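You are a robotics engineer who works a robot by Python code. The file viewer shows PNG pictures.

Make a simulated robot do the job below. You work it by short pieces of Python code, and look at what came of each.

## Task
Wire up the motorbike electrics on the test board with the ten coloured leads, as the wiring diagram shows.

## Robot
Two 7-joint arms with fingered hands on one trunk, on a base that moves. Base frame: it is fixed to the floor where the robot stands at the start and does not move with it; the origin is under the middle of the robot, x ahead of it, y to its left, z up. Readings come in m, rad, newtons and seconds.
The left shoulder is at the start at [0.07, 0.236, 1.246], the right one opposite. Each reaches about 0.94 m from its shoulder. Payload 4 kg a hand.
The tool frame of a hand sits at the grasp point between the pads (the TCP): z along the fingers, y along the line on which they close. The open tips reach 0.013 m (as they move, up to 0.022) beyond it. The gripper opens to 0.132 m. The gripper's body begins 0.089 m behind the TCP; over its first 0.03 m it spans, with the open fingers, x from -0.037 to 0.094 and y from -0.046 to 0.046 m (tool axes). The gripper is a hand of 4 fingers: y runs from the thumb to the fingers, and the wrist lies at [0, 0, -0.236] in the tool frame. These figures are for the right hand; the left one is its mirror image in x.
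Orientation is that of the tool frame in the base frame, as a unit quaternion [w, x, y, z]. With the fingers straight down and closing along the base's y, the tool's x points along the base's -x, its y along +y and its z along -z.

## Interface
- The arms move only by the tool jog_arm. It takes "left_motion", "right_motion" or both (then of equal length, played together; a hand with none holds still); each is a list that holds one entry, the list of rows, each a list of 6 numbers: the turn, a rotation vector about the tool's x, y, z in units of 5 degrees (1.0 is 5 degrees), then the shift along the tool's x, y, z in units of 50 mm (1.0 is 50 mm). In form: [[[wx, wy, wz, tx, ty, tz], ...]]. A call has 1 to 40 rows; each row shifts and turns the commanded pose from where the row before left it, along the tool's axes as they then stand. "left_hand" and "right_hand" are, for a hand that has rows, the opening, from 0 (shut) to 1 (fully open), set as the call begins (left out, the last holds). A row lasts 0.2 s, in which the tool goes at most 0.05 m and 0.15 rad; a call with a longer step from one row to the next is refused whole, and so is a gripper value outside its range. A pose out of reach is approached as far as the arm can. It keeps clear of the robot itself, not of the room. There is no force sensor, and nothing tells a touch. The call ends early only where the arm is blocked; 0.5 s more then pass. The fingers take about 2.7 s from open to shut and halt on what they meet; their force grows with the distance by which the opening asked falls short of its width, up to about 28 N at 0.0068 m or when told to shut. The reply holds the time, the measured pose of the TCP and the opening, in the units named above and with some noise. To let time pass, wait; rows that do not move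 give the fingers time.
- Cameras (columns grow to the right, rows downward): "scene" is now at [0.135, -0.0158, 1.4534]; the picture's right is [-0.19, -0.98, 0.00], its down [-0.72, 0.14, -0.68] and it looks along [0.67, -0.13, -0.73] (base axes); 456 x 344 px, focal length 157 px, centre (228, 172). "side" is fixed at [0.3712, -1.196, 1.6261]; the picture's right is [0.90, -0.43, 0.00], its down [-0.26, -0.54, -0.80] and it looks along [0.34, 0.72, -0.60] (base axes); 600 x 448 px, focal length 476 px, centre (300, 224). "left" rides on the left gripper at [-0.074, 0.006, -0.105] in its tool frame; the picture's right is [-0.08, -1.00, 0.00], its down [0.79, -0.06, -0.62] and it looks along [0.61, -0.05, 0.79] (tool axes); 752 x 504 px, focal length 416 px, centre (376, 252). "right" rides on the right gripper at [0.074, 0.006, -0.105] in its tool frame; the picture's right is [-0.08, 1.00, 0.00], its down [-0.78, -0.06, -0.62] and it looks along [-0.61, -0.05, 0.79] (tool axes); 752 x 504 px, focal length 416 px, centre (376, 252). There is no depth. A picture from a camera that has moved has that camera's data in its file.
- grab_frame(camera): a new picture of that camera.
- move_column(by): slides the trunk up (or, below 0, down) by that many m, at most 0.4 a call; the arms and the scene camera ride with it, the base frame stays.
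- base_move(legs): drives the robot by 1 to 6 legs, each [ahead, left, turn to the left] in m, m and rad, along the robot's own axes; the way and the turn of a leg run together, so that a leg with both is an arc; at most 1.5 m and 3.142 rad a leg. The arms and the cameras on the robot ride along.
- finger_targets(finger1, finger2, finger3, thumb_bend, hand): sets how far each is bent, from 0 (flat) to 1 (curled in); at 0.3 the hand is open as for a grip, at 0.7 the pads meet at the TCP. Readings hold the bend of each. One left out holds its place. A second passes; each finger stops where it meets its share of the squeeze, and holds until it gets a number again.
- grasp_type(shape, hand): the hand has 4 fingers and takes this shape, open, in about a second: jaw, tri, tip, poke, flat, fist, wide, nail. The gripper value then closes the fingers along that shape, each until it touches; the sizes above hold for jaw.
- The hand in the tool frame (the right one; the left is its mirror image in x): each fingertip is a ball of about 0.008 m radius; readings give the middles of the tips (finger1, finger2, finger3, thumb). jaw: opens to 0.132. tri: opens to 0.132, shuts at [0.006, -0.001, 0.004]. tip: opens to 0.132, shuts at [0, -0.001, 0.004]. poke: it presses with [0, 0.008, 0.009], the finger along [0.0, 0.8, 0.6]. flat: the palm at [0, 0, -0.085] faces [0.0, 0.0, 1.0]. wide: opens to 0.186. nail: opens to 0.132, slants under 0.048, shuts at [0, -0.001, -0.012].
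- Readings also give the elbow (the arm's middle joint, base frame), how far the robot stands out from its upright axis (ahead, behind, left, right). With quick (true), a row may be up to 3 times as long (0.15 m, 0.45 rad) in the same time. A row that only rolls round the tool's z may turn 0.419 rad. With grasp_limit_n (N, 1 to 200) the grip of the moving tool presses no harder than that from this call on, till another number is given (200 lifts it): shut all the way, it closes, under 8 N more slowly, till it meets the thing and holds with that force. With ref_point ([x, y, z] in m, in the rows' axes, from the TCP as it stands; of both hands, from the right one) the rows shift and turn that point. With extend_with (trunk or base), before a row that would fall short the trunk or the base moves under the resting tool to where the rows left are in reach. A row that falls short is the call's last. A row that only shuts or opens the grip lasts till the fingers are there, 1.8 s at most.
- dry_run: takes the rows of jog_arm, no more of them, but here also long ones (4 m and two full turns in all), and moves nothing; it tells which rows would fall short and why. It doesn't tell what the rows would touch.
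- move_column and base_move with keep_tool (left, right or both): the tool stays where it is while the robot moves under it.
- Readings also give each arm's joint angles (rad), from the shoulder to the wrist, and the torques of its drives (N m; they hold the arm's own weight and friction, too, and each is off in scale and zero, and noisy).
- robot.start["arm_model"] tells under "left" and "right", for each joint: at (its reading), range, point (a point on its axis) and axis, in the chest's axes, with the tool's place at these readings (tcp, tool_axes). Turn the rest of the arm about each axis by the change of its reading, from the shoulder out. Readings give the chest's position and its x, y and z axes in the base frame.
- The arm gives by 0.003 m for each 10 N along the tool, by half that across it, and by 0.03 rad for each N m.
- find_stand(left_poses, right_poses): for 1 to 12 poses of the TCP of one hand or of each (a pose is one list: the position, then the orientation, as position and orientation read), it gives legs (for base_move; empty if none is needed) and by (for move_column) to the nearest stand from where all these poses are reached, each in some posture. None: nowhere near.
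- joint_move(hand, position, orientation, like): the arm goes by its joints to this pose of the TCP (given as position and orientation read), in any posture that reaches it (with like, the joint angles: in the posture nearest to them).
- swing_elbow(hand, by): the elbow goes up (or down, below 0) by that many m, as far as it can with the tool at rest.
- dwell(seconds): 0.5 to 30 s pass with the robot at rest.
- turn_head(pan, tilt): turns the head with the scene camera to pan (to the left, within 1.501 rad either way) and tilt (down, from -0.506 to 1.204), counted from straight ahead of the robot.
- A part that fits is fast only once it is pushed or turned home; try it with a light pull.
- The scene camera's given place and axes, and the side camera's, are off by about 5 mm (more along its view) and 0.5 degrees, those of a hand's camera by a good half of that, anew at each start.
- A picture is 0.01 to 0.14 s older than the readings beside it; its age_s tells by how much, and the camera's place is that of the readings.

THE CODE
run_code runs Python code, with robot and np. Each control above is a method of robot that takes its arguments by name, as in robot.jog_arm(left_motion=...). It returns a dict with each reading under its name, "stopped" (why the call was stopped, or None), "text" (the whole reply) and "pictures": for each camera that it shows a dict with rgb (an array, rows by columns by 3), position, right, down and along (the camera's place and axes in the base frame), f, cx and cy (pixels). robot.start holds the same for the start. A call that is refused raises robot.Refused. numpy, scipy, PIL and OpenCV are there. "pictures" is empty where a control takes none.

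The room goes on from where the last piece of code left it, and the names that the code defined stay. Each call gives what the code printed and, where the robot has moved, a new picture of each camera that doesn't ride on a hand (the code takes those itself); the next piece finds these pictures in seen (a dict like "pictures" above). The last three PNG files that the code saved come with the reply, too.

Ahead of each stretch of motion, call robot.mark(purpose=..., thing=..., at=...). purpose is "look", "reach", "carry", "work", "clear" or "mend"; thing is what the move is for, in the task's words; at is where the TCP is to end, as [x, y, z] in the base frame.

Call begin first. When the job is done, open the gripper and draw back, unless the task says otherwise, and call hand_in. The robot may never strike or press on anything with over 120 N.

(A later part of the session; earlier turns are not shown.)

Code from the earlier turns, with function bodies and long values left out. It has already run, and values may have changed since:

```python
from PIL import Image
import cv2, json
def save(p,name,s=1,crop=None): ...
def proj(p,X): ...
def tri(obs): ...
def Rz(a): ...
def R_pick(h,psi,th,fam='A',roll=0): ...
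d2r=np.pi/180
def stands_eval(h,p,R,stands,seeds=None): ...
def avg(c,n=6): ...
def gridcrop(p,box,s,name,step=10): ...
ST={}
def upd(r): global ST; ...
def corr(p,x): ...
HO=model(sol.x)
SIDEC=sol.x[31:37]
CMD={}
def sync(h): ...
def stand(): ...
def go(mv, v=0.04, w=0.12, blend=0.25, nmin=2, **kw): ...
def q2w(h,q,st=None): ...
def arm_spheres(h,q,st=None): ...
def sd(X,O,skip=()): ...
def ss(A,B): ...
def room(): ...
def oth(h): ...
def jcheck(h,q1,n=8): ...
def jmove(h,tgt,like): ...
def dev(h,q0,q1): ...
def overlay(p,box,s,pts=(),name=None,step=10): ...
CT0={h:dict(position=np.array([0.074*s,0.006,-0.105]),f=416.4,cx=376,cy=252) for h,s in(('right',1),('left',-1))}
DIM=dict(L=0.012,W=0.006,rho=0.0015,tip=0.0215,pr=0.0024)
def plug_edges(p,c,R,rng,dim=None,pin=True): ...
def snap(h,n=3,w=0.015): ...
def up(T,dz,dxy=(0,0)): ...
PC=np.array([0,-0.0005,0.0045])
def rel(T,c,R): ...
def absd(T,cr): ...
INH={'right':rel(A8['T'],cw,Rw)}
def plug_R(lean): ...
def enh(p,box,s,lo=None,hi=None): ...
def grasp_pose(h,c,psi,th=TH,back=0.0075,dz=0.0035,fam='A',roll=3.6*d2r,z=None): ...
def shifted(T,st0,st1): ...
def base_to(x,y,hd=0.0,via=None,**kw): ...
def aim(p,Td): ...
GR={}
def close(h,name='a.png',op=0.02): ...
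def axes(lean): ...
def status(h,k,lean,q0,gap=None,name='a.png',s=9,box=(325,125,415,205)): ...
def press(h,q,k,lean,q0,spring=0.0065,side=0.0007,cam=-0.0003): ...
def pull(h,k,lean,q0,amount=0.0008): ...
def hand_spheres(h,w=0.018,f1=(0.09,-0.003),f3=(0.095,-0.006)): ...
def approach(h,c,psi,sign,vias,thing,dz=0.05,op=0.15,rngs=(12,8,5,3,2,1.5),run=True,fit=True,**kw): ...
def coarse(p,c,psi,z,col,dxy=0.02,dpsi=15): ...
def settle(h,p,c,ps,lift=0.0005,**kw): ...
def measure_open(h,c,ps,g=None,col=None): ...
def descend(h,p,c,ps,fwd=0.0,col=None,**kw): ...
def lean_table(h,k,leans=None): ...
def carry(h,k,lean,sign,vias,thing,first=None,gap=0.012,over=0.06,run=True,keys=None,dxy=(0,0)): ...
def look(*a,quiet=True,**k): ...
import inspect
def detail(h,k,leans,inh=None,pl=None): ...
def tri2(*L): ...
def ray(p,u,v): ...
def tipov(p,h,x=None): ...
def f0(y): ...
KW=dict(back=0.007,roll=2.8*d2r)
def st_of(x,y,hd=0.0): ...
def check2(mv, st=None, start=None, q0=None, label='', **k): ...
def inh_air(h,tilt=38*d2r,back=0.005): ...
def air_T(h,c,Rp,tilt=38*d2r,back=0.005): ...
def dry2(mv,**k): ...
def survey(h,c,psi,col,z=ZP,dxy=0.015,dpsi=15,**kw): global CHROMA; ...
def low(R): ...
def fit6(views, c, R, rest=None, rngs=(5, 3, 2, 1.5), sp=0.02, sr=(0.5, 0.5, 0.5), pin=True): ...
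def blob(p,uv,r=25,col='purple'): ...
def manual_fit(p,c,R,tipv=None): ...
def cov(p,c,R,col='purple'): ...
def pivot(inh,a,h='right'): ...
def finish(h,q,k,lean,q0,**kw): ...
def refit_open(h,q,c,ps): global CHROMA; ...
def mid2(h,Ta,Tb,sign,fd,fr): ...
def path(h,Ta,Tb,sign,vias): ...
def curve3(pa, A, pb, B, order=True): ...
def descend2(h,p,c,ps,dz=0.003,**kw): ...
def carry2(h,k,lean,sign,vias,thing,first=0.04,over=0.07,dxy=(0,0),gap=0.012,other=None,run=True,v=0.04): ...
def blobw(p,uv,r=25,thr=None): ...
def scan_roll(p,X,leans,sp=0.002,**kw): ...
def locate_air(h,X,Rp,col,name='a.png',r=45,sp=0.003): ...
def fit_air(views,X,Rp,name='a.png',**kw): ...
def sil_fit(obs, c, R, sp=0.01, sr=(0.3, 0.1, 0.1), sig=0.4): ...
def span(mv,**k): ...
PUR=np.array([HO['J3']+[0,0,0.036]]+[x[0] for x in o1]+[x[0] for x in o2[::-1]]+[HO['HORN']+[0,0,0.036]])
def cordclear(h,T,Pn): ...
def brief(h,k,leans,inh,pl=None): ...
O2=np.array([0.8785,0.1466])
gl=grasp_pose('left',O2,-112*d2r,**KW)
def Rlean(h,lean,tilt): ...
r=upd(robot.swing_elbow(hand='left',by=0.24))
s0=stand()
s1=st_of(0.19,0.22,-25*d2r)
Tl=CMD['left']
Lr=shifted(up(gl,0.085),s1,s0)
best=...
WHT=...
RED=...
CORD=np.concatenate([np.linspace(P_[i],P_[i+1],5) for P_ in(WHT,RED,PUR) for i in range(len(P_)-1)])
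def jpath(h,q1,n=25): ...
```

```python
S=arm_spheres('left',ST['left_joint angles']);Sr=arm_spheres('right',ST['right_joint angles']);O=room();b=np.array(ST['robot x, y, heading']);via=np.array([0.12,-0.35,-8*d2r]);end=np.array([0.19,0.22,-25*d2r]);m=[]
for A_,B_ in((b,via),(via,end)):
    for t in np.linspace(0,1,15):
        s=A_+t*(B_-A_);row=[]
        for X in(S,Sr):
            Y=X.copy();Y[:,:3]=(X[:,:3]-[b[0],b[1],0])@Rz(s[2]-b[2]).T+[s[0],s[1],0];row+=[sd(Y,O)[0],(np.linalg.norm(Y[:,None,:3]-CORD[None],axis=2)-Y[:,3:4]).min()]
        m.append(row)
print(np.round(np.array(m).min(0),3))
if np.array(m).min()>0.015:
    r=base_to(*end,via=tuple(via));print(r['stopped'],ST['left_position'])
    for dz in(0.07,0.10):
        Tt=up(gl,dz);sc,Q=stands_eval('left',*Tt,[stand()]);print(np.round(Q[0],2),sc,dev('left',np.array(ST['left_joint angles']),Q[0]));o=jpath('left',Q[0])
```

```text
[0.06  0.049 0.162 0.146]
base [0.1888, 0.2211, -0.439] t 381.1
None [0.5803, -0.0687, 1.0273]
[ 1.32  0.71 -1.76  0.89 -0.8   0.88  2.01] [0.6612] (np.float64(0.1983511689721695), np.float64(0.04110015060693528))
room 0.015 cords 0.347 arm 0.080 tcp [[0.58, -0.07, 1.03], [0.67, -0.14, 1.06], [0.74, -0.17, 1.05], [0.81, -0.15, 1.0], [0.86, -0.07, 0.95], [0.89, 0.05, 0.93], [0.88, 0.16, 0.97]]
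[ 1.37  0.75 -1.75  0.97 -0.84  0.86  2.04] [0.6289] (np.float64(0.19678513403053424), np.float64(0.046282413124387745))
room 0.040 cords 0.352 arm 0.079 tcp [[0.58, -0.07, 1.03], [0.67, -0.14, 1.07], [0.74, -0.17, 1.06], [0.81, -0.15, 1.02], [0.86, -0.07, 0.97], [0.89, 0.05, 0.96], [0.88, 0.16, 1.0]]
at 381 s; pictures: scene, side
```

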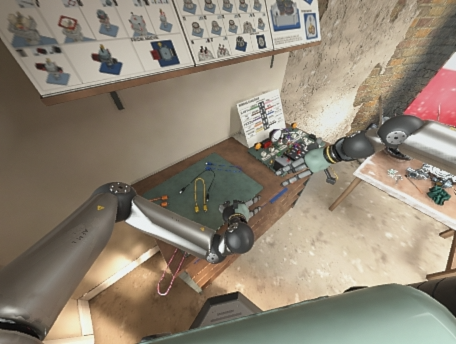

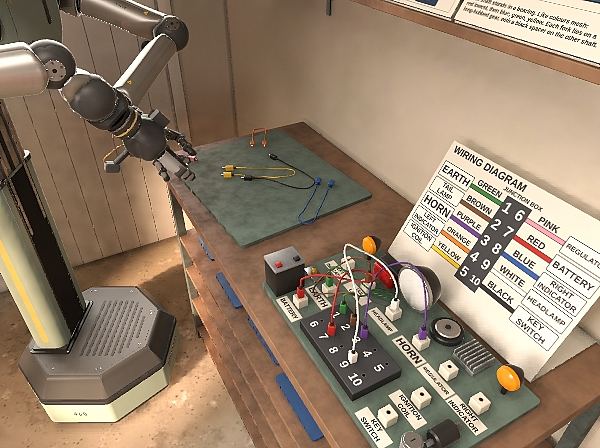

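```python
Tt=up(gl,0.11);sc,Q=stands_eval('left',*Tt,[stand()]);o=jpath('left',Q[0])
try:
    r=jmove('left',Tt,Q[0]);h='left';A1,c,ps=survey(h,O2,-112*d2r,'orange',dxy=0.012)
except robot.Refused as e:print('refused',e)
```

```text
room 0.048 cords 0.354 arm 0.079 tcp [[0.58, -0.07, 1.03], [0.67, -0.14, 1.07], [0.74, -0.17, 1.06], [0.81, -0.14, 1.02], [0.86, -0.07, 0.98], [0.89, 0.05, 0.97], [0.88, 0.16, 1.01]]
left err mm [0.4 1.4 0.1] deg [ 0.14 -0.02  0.08] q [1.353, 0.773, -1.637, 0.995, -0.941, 0.799, 1.983] t 385.3
  plug [0.8785 0.15   0.898 ] -112.5 rms 0.44 score 36.3 [179.  93.  38.]
  idle tip at [0.9854 0.142  0.8986]
at 385 s; pictures: scene, side, a.png
```

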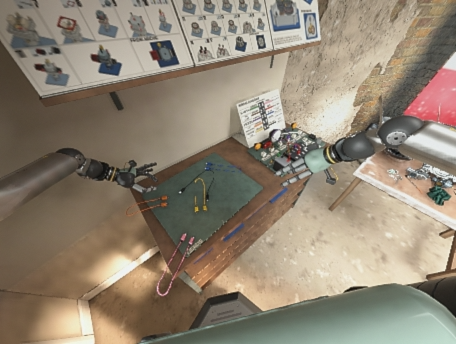

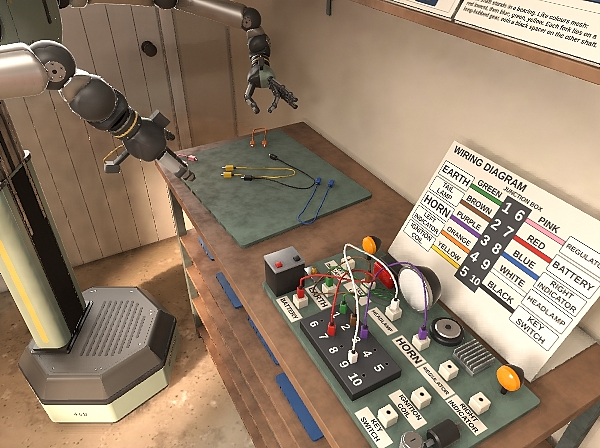

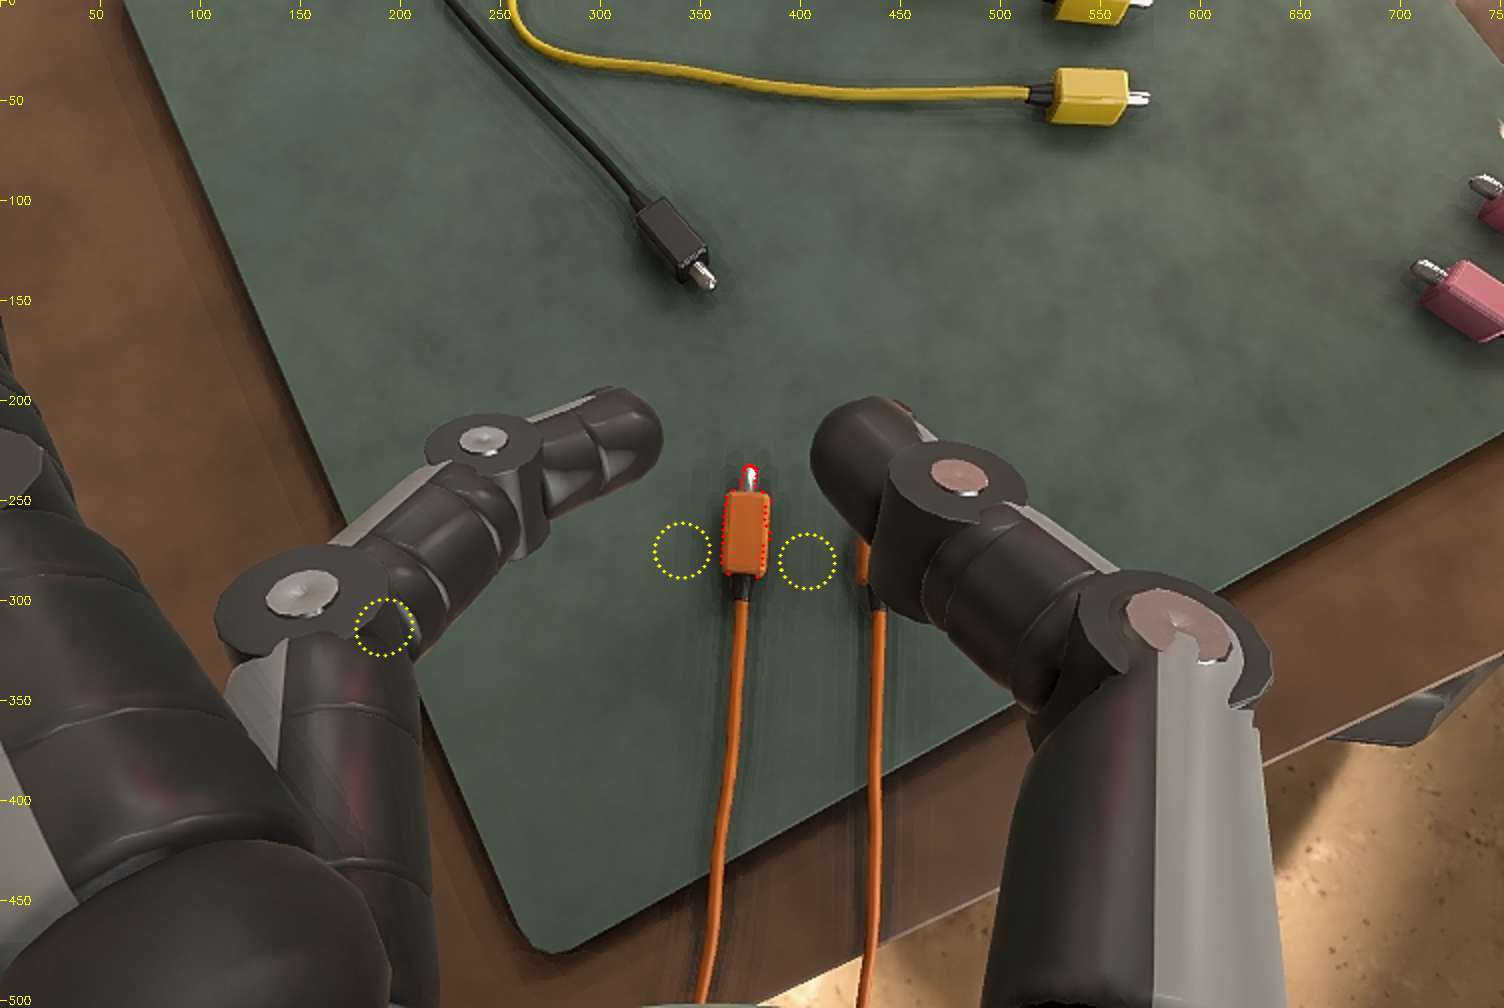

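```python
S_=avg('side');Image.fromarray(cv2.resize(S_['rgb'].astype(np.uint8),None,fx=2,fy=2,interpolation=cv2.INTER_CUBIC)).save('b.png')
Image.fromarray(A1['rgb'].astype(np.uint8)).save('c.png')
```

```text
at 385 s; pictures: b.png, c.png
```

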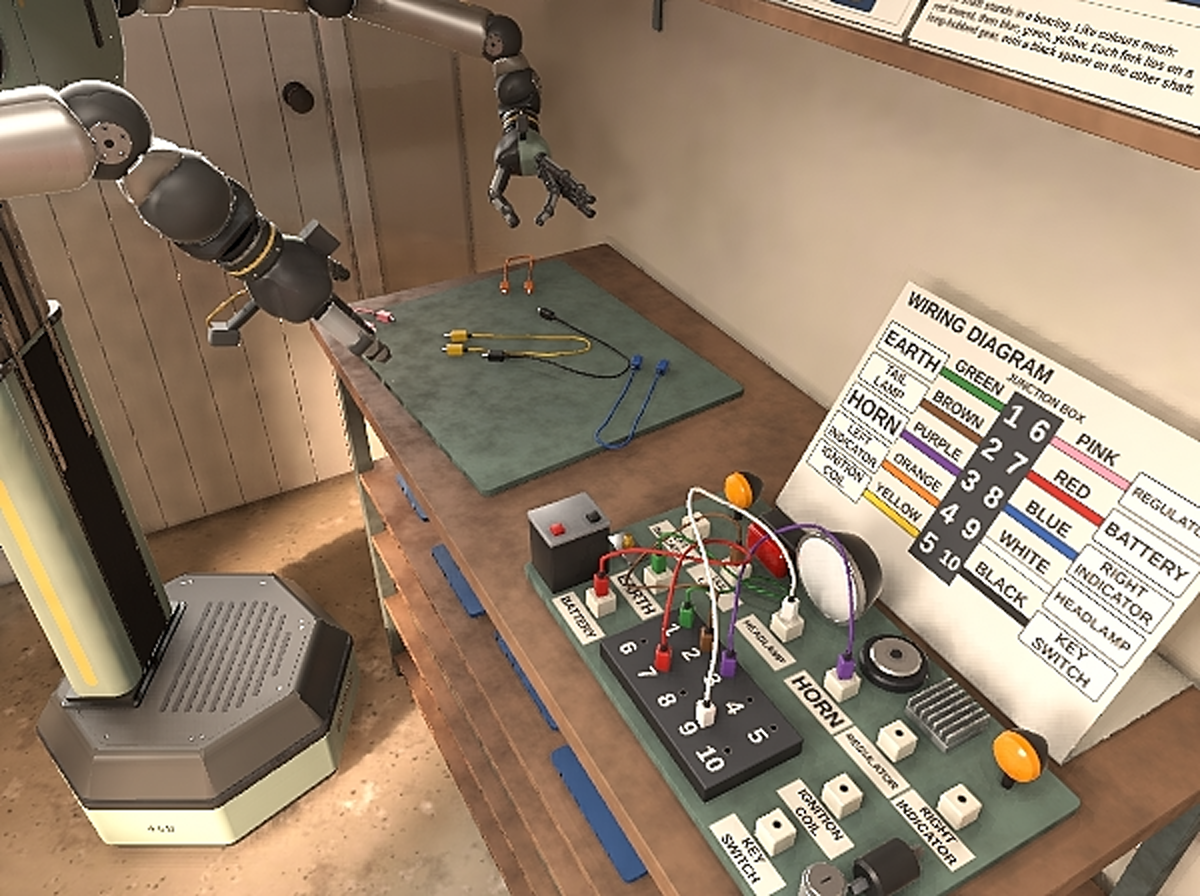

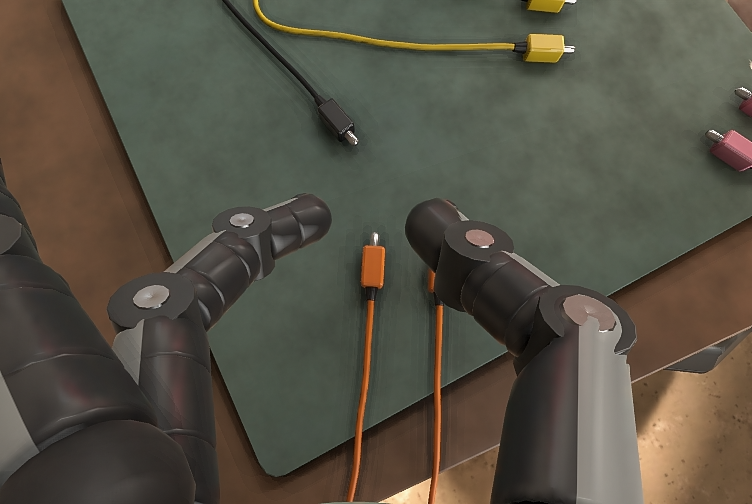

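```python
h='left';CHROMA=True
g=grasp_pose(h,c,ps,dz=0.0033,**KW);T=aim(A1,g)
robot.mark(purpose='reach',thing='orange lead',at=[float(x) for x in T[0]])
go({h:[up(T,0.014),T]},v=0.016,left_hand=0.15);q=snap(h);print('  at',np.round((q['T'][0]-g[0])*1000,1),'tau',ST[h+'_joint torques'])
d=refit_open(h,q,c,ps);print(GR[h][1]['rms'],ST['left_opening'])
```

```text
left 9 rows; err mm [-0.2 -2.2  0.6] deg [ 0.46 -0.13  0.21] q [1.21, 0.574, -1.792, 0.648, -0.756, 0.97, 1.92]
  at [-0.6 -3.4  0.5] tau [18.4, 3.28, 3.41, -0.85, 0.59, 0.41, -0.25]
  open fit [0.8781 0.1476 0.898 ] -111.9 0.42 size z 0.9003
  pinch in plug frame mm [-5.6  0.3  3.1]
0.42237258536969013 0.02
at 388 s; pictures: scene, side, b.png
```

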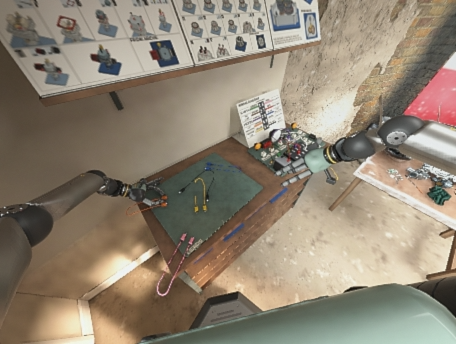

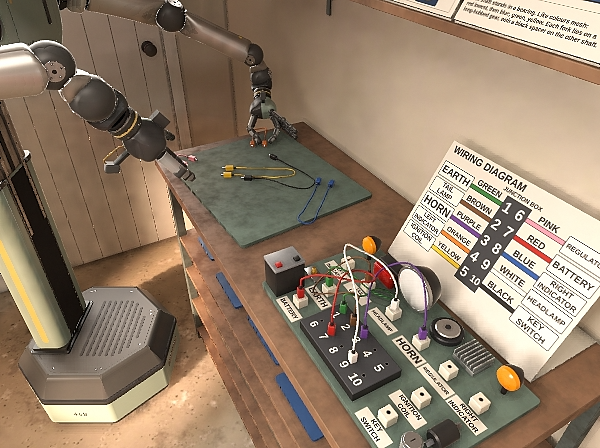

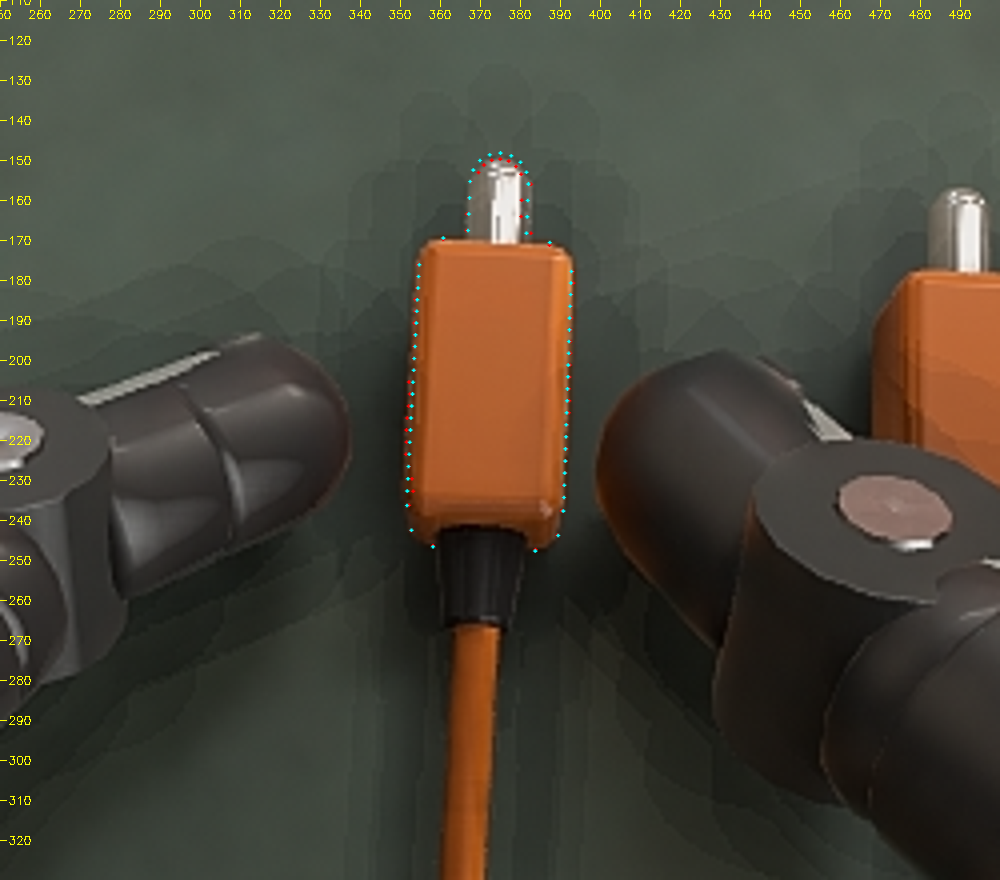

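```python
q=close('left')
TH_L=(np.array([0.76,0.04,1.41]),R_pick('left',-75*d2r,85*d2r)@Rz(100*d2r))
print(CMD, ST['right_joint angles'])
```

```text
closed: open 0.011 [-1.1  1.2 -0.  -2.1 -0.  -2.8] rms 0.24 bias 0.17
{'left': (array([0.8826, 0.1579, 0.9041]), array([[ 0.2817,  0.9219, -0.2661],
       [ 0.5764, -0.3843, -0.7211],
       [-0.767 ,  0.0497, -0.6397]])), 'right': (array([ 0.5233, -0.3201,  1.1298]), array([[-0.8019, -0.1071,  0.5877],
       [-0.0484,  0.9922,  0.1147],
       [-0.5954,  0.0635, -0.8009]]))} [1.58, 1.52, -1.557, 2.089, -0.946, 0.047, 0.061]
at 389 s; pictures: scene, side, a.png
```

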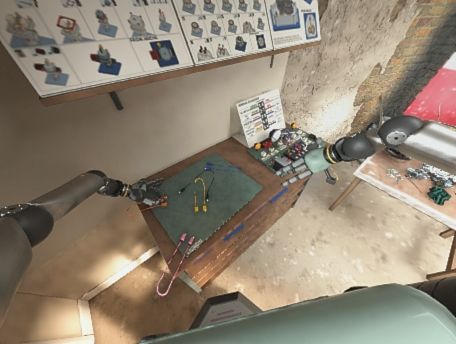

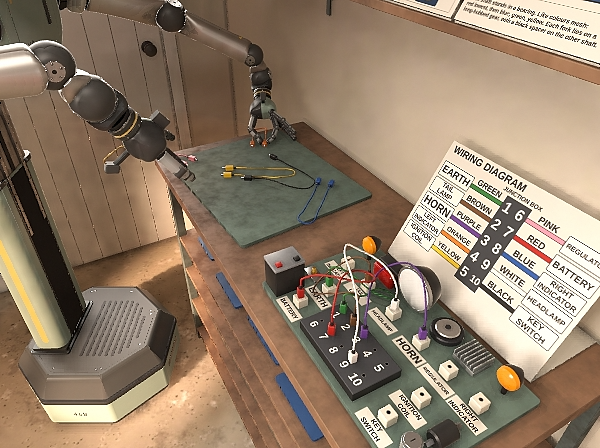

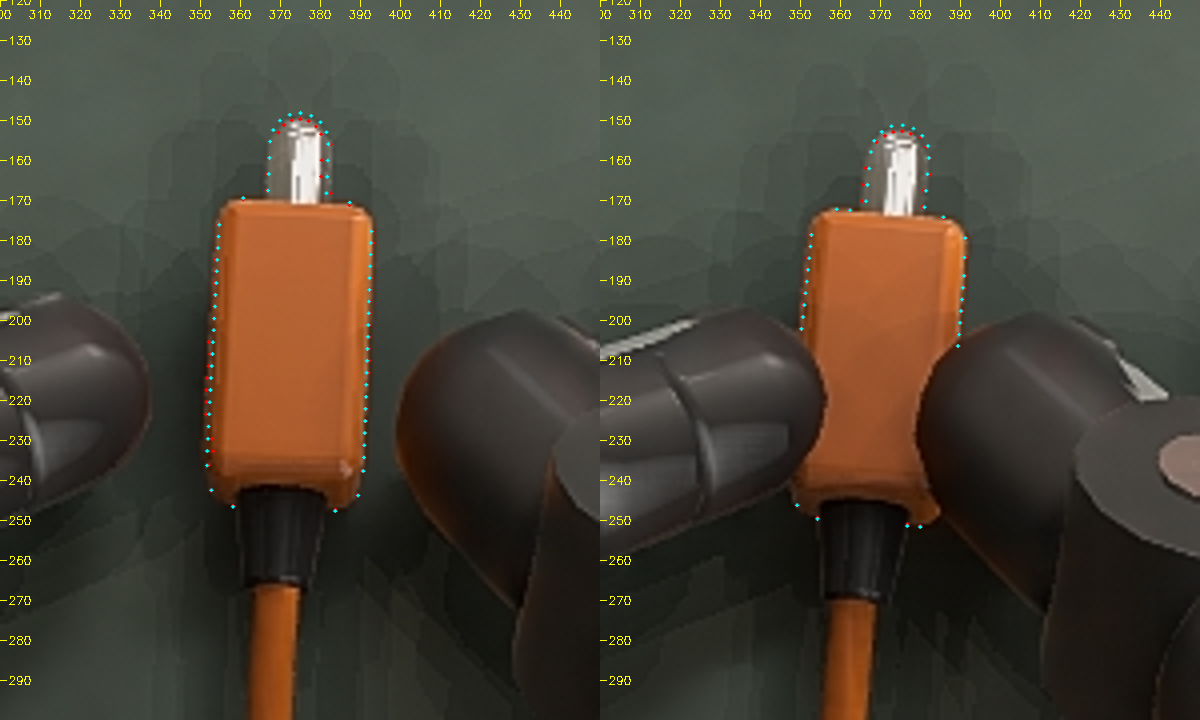

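```python
Ta=CMD['left']
TH_L=(np.array([0.76,0.04,1.41]),R_pick('left',-75*d2r,85*d2r)@Rz(100*d2r))
cw,Rw=absd(TH_L,INH['left']);print('plug axis at holder',np.round(Rw[:,0],2),np.round(cw,3))
wl=[up(Ta,0.05)]+path('left',Ta,TH_L,+1,[((0.86,0.16,1.12),0.3,0.3),((0.81,0.11,1.30),0.7,0.7)])+[TH_L]
TR=air_T('right',[0.60,-0.08,1.03],plug_R(220*d2r),35*d2r,0.0055)
mv={'left':wl,'right':[TR]}
check2(mv);dry2(mv)
```

```text
plug axis at holder [-0.42 -0.88 -0.22] [0.762 0.03  1.409]
 left 16 rows err 0.0000 margin 0.30 room 0.039 mat @1 end 0.119 shelf q [ 1.49  1.18 -1.25  2.21 -0.33 -0.13  1.53]
 right 16 rows err 0.0000 margin 0.35 room 0.136 mat @14 end 0.133 mat q [ 1.41  0.98 -1.65  2.11 -0.81 -0.14 -0.12]
   arm-arm 0.291 @15 end 0.291
16 rows: every row is in reach
at 389 s; pictures: scene, side
```

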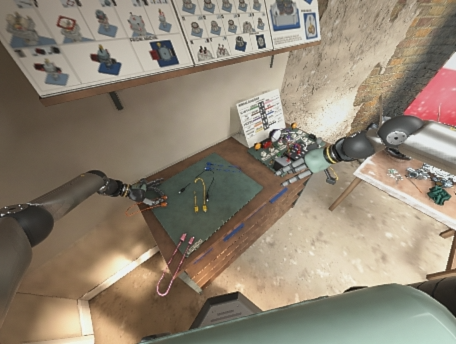

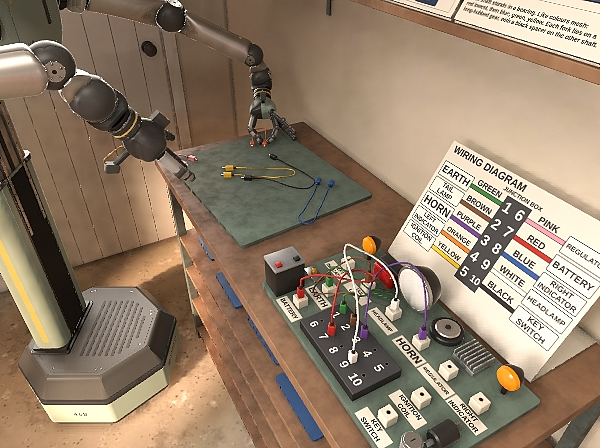

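```python
robot.mark(purpose='carry',thing='orange lead',at=[float(x) for x in TH_L[0]])
r=go(mv,v=0.035,w=0.13)
S_=corr(avg('side'),SIDEC);pL=snap('left');pR=snap('right')
gridcrop(S_,(120,0,400,220),4,'a.png',20)
save(np.hstack([pL['rgb'],pR['rgb']]),'b.png');print(ST['time_s'],ST['left_opening'])
```

```text
left 18 rows; err mm [-0.7 -0.2  0. ] deg [-0.03  0.26 -0.11] q [1.491, 1.183, -1.243, 2.222, -0.325, -0.134, 1.539]
right 18 rows; err mm [-2.2 -2.7  0.4] deg [ 0.04 -0.04 -0.01] q [1.407, 0.997, -1.648, 2.124, -0.813, -0.143, -0.126]
393.9 0.0103
at 395 s; pictures: scene, side, a.png, b.png
```

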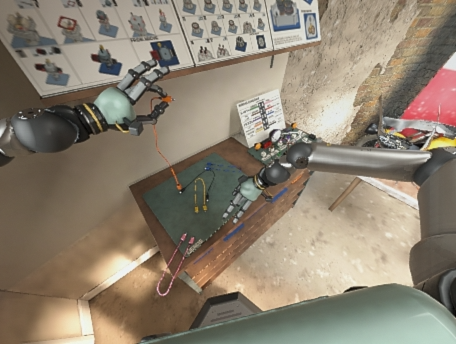

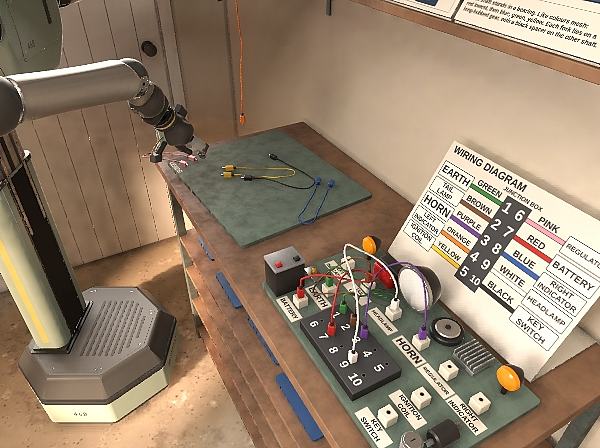

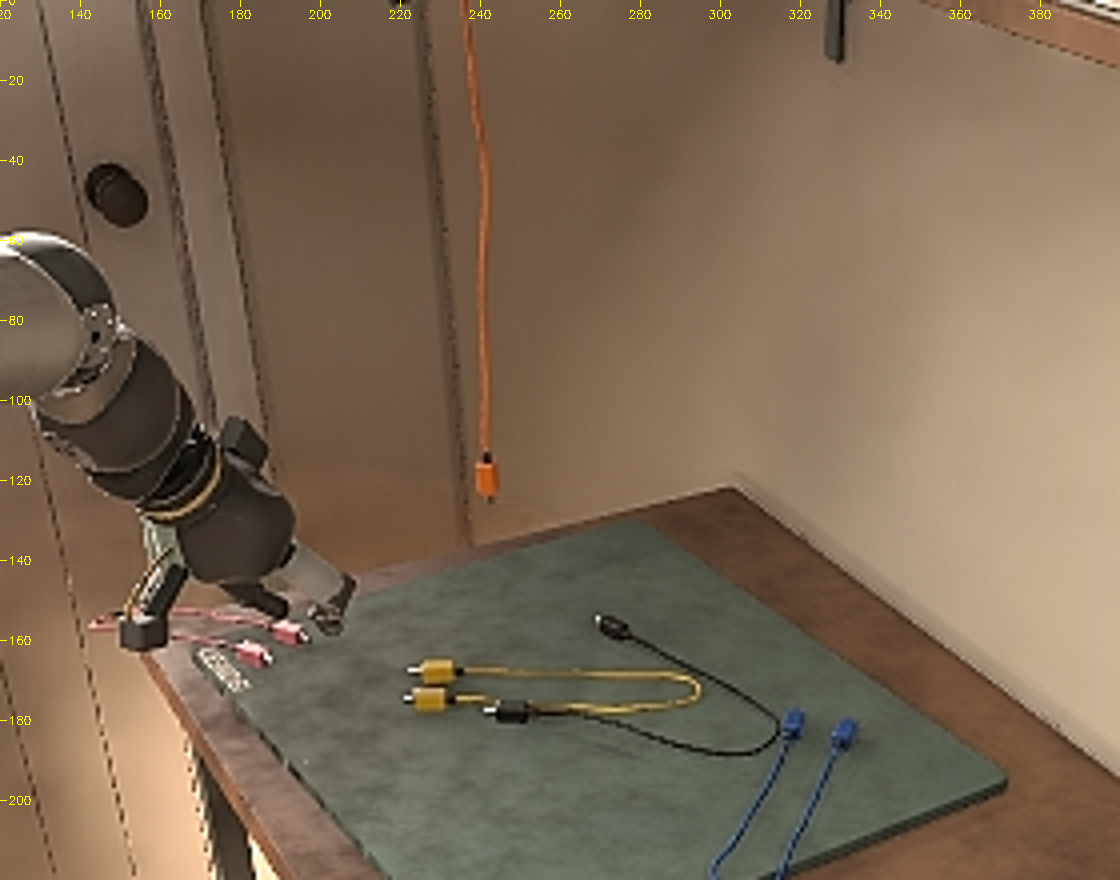

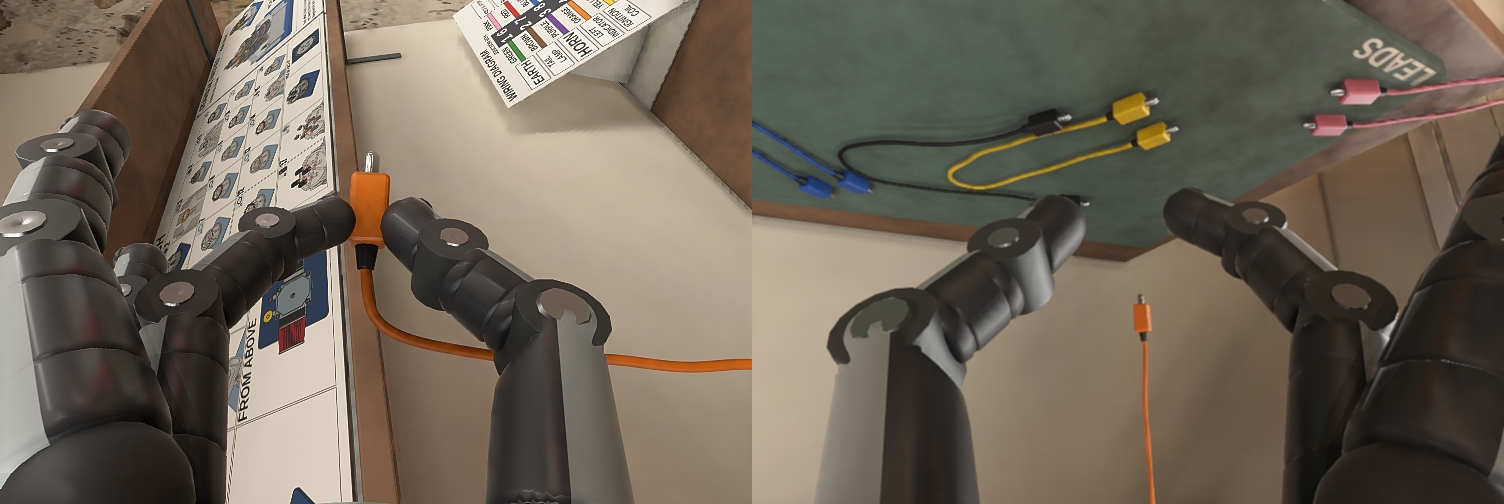

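```python
S_=corr(avg('side'),SIDEC);pR=snap('right')
a=blob(S_,(242,120),12,'orange');b=blob(pR,(390,318),25,'orange')
X,e=tri([(S_,*a),(pR,*b)]);print(X,e,ST['time_s'])
save(np.hstack([enh(pR,(360,280,420,350),12)]),'a.png')
for l in (200,220,240):
    c6,R6,Es,I=fit6([pR],X,plug_R(l*d2r),rngs=(3,2,1.5),sp=0.002,sr=(0.5,0.1,0.1));print(np.round(c6,4),np.round(R6[:,0],2),round(np.arctan2(R6[1,2],R6[0,2])/d2r%360,1),I)
```

```text
[0.7803 0.0689 1.0346] [array([0.1, 0.2]), array([0.5, 0.7])] 393.9
[0.7804 0.0702 1.0337] [-0.04 -0.06 -1.  ] 203.0 {'rms': array([0.23]), 'bias': np.float64(-0.2), 'sd': array([1.5, 1.2, 0.3, 3. , 2.6, 1.1]), 'cost': np.float64(4.7)}
[0.781  0.0688 1.0337] [-0.02 -0.02 -1.  ] 215.9 {'rms': array([0.35]), 'bias': np.float64(-0.49), 'sd': array([1.5, 1.2, 0.4, 2.5, 3.4, 0.8]), 'cost': np.float64(3.8)}
[0.7804 0.0704 1.0338] [ 0.02 -0.02 -1.  ] 236.4 {'rms': array([0.24]), 'bias': np.float64(-0.26), 'sd': array([1.5, 1.2, 0.3, 3. , 2.9, 1.3]), 'cost': np.float64(4.4)}
at 395 s; pictures: a.png
```

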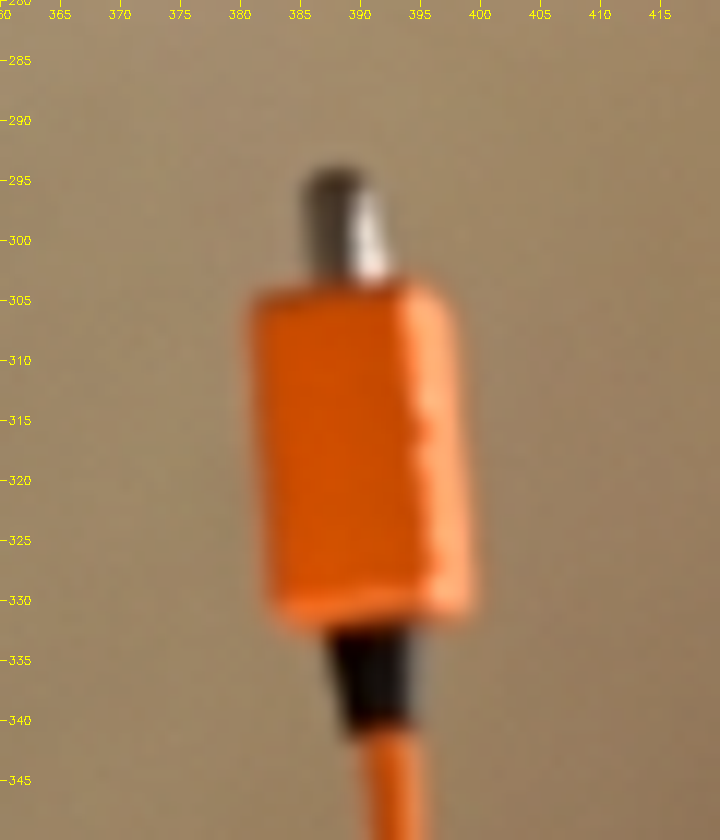

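```python
X=np.array([0.7804,0.0700,1.0338]);L=236*d2r;hv,sv=axes(L)
Tc=air_T('right',X,plug_R(L),35*d2r,0.0055);Tp=(Tc[0]+0.038*hv,Tc[1])
mv={'right':[Tp]};check2(mv);check2({'right':[Tp,Tc]})
if dry2(mv):
    robot.mark(purpose='reach',thing='free plug of the orange lead',at=[float(x) for x in Tc[0]])
    go(mv,v=0.03)
    P1,c6,R6=locate_air('right',X,plug_R(L),'orange')
```

```text
right 7 rows err 0.0000 margin 0.44 room 0.128 mat @3 end 0.130 mat q [ 1.49  0.37 -1.69  1.49 -0.83  0.13 -0.29]
   arm-arm 0.145 @6 end 0.145
 right 8 rows err 0.0000 margin 0.44 room 0.128 mat @3 end 0.130 mat q [ 1.49  0.27 -1.7   1.39 -0.82  0.13 -0.27]
   arm-arm 0.113 @7 end 0.113
7 rows: every row is in reach
right 9 rows; err mm [-1.4  0.2 -0.5] deg [-0.13  0.11  0.14] q [1.494, 0.389, -1.679, 1.511, -0.845, 0.115, -0.283]
  at [0.7879 0.0764 1.0312] axis [ 0.028 -0.024 -0.999] face 232.6 {'rms': array([0.22]), 'bias': np.float64(-0.59), 'sd': array([1. , 1.3, 0.6, 0.9, 1.8, 0.3]), 'cost': np.float64(11.8)}
at 398 s; pictures: scene, side, a.png
```

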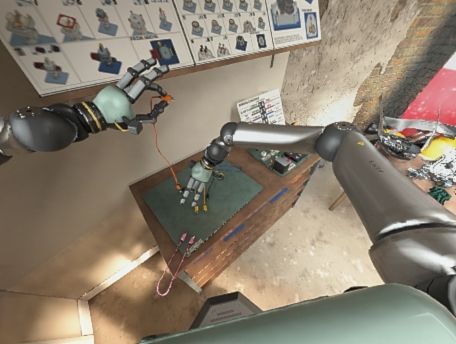

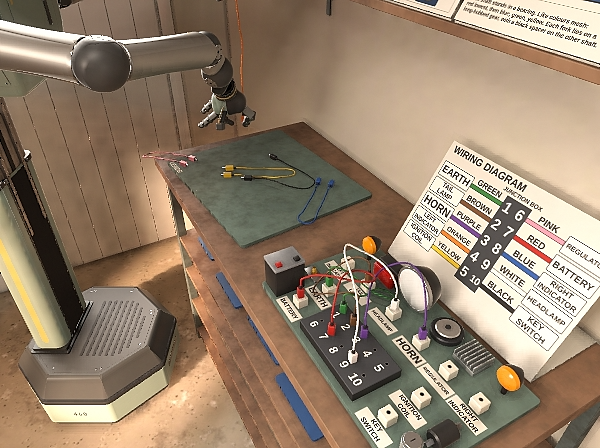

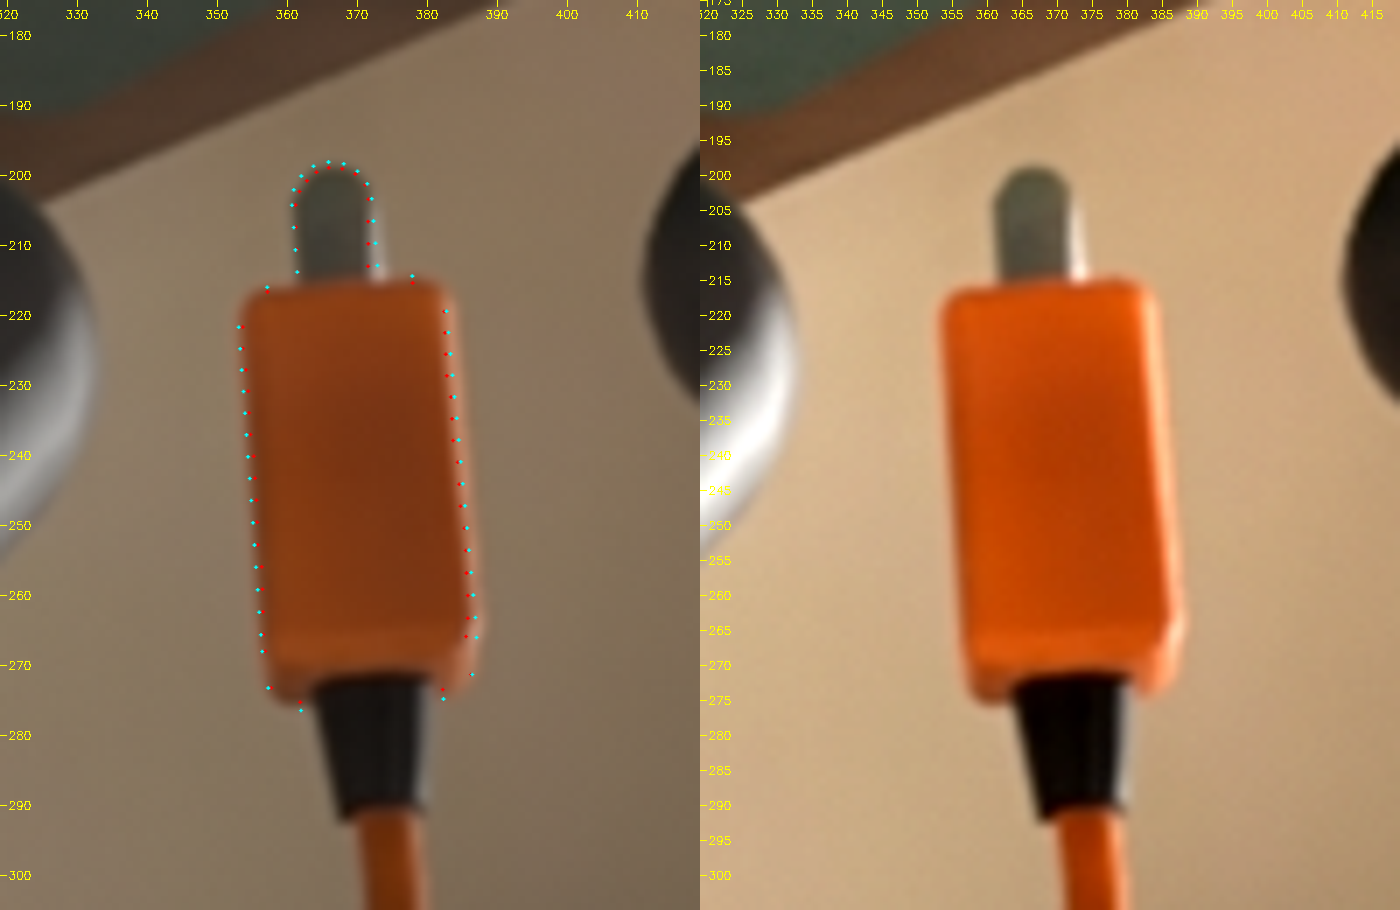

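```python
S_=corr(avg('side'),SIDEC);P1=snap('right')
a=blob(S_,(245,121),10,'orange');b=blob(P1,(370,245),45,'orange');X1,e=tri([(S_,*a),(P1,*b)]);print(a,b,X1,e,ST['time_s'])
save(np.hstack([enh(P1,(335,185,405,300),8),np.pad(enh(S_,(230,100,260,135),24),((0,80),(0,0),(0,0)))]),'a.png')
cc,RR=sil_fit([(P1,'f',(353.3,221),183),(P1,'r',(356.3,266),183),(P1,'f',(384.0,220),4),(P1,'r',(388.2,264),4),(P1,'p',(366.5,198.6),93),(P1,'f',(368,215.3),93)],X1,plug_R(236*d2r),sp=0.003,sr=(0.1,0.05,0.05))
```

```text
[242.5 118. ] [370.1318 244.3977] [0.7777 0.0656 1.0395] [array([0.4, 1.4]), array([4.3, 9.9])] 397.7
  at [0.7819 0.0693 1.0353] axis [ 0.045  0.007 -0.999] face 235.4 res [ 0.4  0.4  0.4  0.4  0.1 -0.1] sd [1.2 1.3 0.8 5.3 1.6 0.4]
at 398 s; pictures: a.png
```

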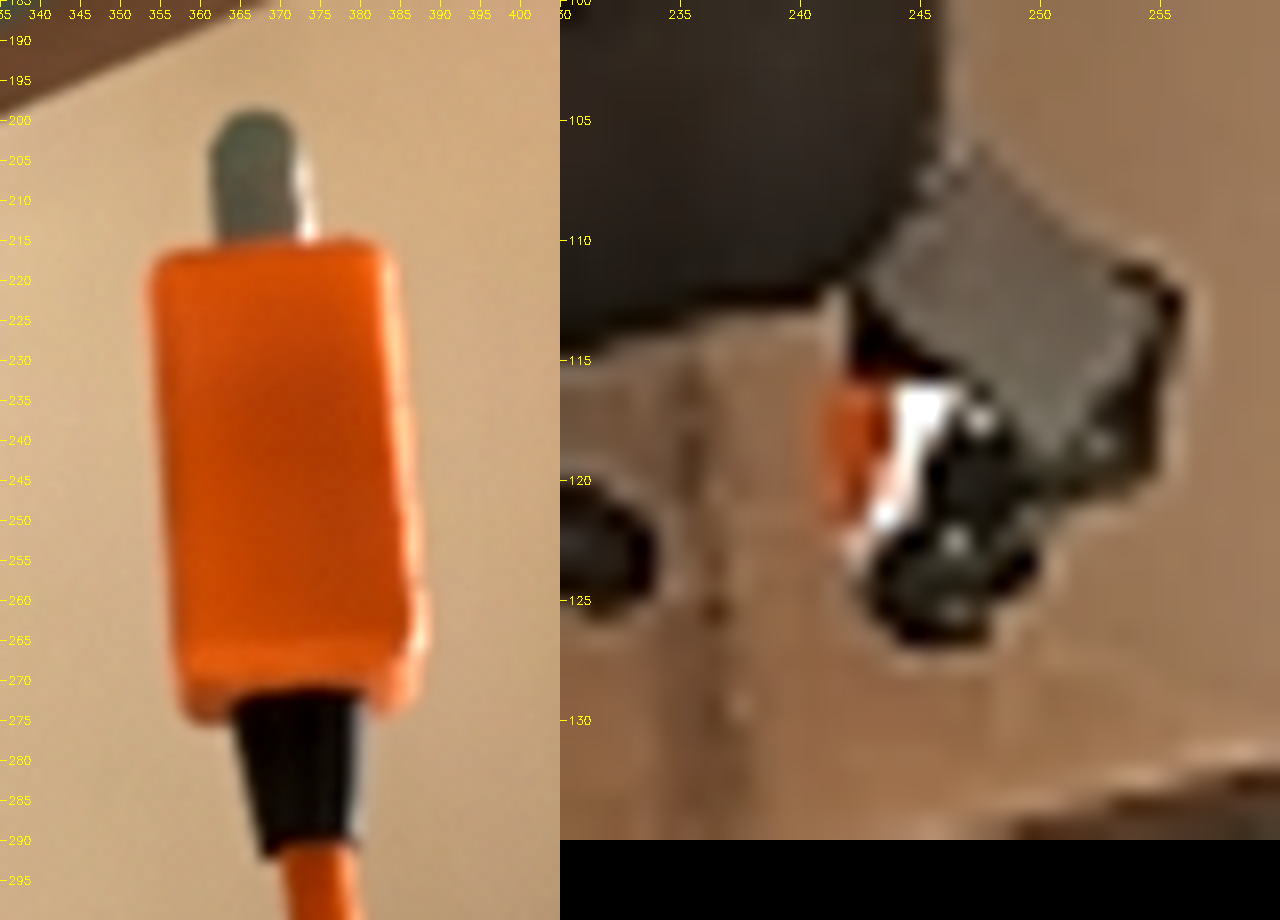

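```python
OB1=[(P1,'f',(353.3,221),183),(P1,'r',(356.3,266),183),(P1,'f',(384.0,220),4),(P1,'r',(388.2,264),4),(P1,'p',(366.5,198.6),93),(P1,'f',(368,215.3),93)]
cc,RR=sil_fit(OB1,cc,plug_R(236*d2r),sp=0.02,sr=(0.1,0.05,0.05))
print(proj(S_,cc))
o_,d_=ray(P1,370.1,244.4);X2=cc-0.002*d_
Tc=aim(P1,air_T('right',X2,RR,35*d2r,0.0055));go({'right':[Tc]},v=0.012)
P2=snap('right');print(ST['right_opening'])
save(enh(P2,(310,130,440,290),6),'a.png')
```

```text
at [0.7852 0.0736 1.033 ] axis [ 0.033 -0.01  -0.999] face 236.4 res [ 0.  -0.   0.1 -0.1  0.  -0. ] sd [3.8 5.  2.5 3.2 2.3 0.4]
[244.5558 119.9375]
right 6 rows; err mm [-1.2 -1.4 -0.4] deg [0.01 0.21 0.07] q [1.487, 0.288, -1.676, 1.429, -0.826, 0.082, -0.281]
0.0232
at 400 s; pictures: scene, side, a.png
```

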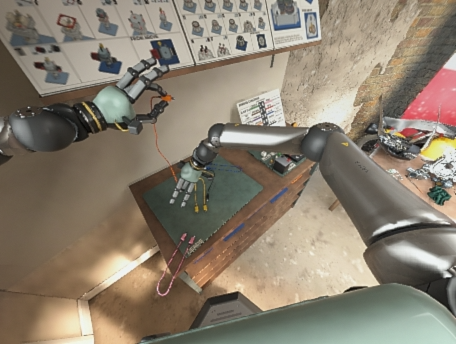

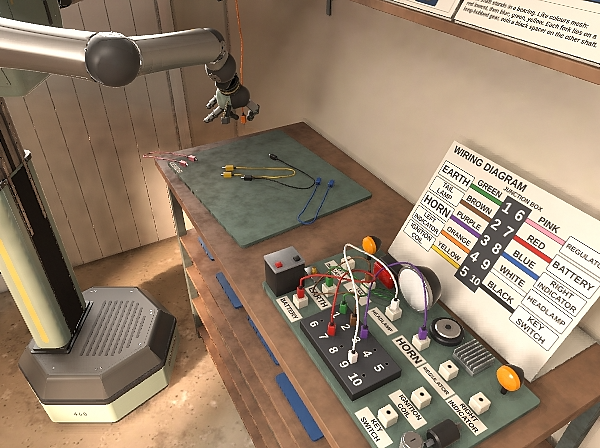

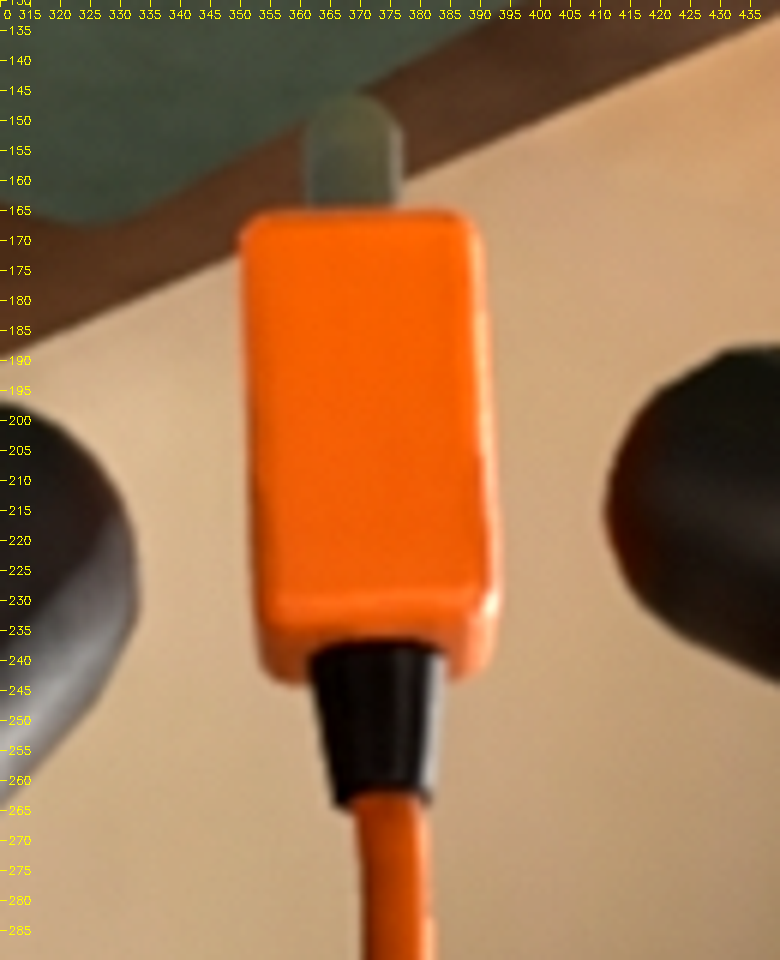

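```python
OB2=[(P2,'f',(350.1,171),182),(P2,'r',(352.3,230),182),(P2,'f',(390.6,171),3),(P2,'r',(393.6,228),3),(P2,'p',(368.7,145.3),91),(P2,'f',(370,164.8),90),(P2,'r',(359,244.2),270)]
c2,R2=sil_fit(OB2,X2,RR,sp=0.02,sr=(0.1,0.05,0.05))
c3,R3=sil_fit(OB1+OB2,X2,RR,sp=0.02,sr=(0.1,0.05,0.05))
for c_,R_ in((c2,R2),(c3,R3)):
    c0,R0_=rel(P2['T'],c_,R_);print('pinch in plug frame',np.round(R0_.T@(PC-c0)*1000,1))
```

```text
at [0.7884 0.076  1.0311] axis [ 0.025 -0.014 -1.   ] face 227.3 res [-0.3  0.2 -0.3  0.2  0.   0.   0. ] sd [0.5 0.7 0.4 1.1 1.2 0.4]
  at [0.7892 0.0781 1.0305] axis [ 0.    -0.049 -0.999] face 240.3 res [ 1.2  1.2 -0.6 -1.1  0.7  0.4 -1.1 -0.9  0.4  0.8 -0.3 -0.   0.6] sd [0.5 0.7 0.4 1.  1.  0.3]
pinch in plug frame [-8.2  0.6  6.7]
pinch in plug frame [-8.5 -0.5  9.3]
at 400 s; pictures: none, as the robot has not moved
```

```python
q0,E0=GR['right'];P3=snap('right');print(ST['time_s'],P3['r']['time_s'] if 'time_s' in P3['r'] else '')
print(CT0['right'],CT0['left'],PC,DIM)
bx=(320,130,430,280)
ci,Ri=inh_air('right',35*d2r,0.0055);cw,Rw=absd(P3['T'],(ci,Ri));E=plug_edges(P3,cw,Rw,1.5)
save(np.hstack([enh(q0,bx,6),overlay(P3,bx,6,[(E['uv'],(0,255,255))])]),'a.png')
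```

```text
400.0 
{'position': array([ 0.074,  0.006, -0.105]), 'f': 416.4, 'cx': 376, 'cy': 252, 'right': array([-0.0781,  0.9969,  0.0013]), 'down': array([-0.7848, -0.0607, -0.6168]), 'along': array([-0.6149, -0.0492,  0.7871])} {'position': array([-0.074,  0.006, -0.105]), 'f': 416.4, 'cx': 376, 'cy': 252, 'right': array([-0.0772, -0.997 ,  0.0006]), 'down': array([ 0.7849, -0.0612, -0.6166]), 'along': array([ 0.6148, -0.0471,  0.7873])} [ 0.     -0.0005  0.0045] {'L': 0.0119, 'W': 0.00625, 'rho': 0.0015, 'tip': 0.0218, 'pr': 0.0025}
at 400 s; pictures: a.png
```

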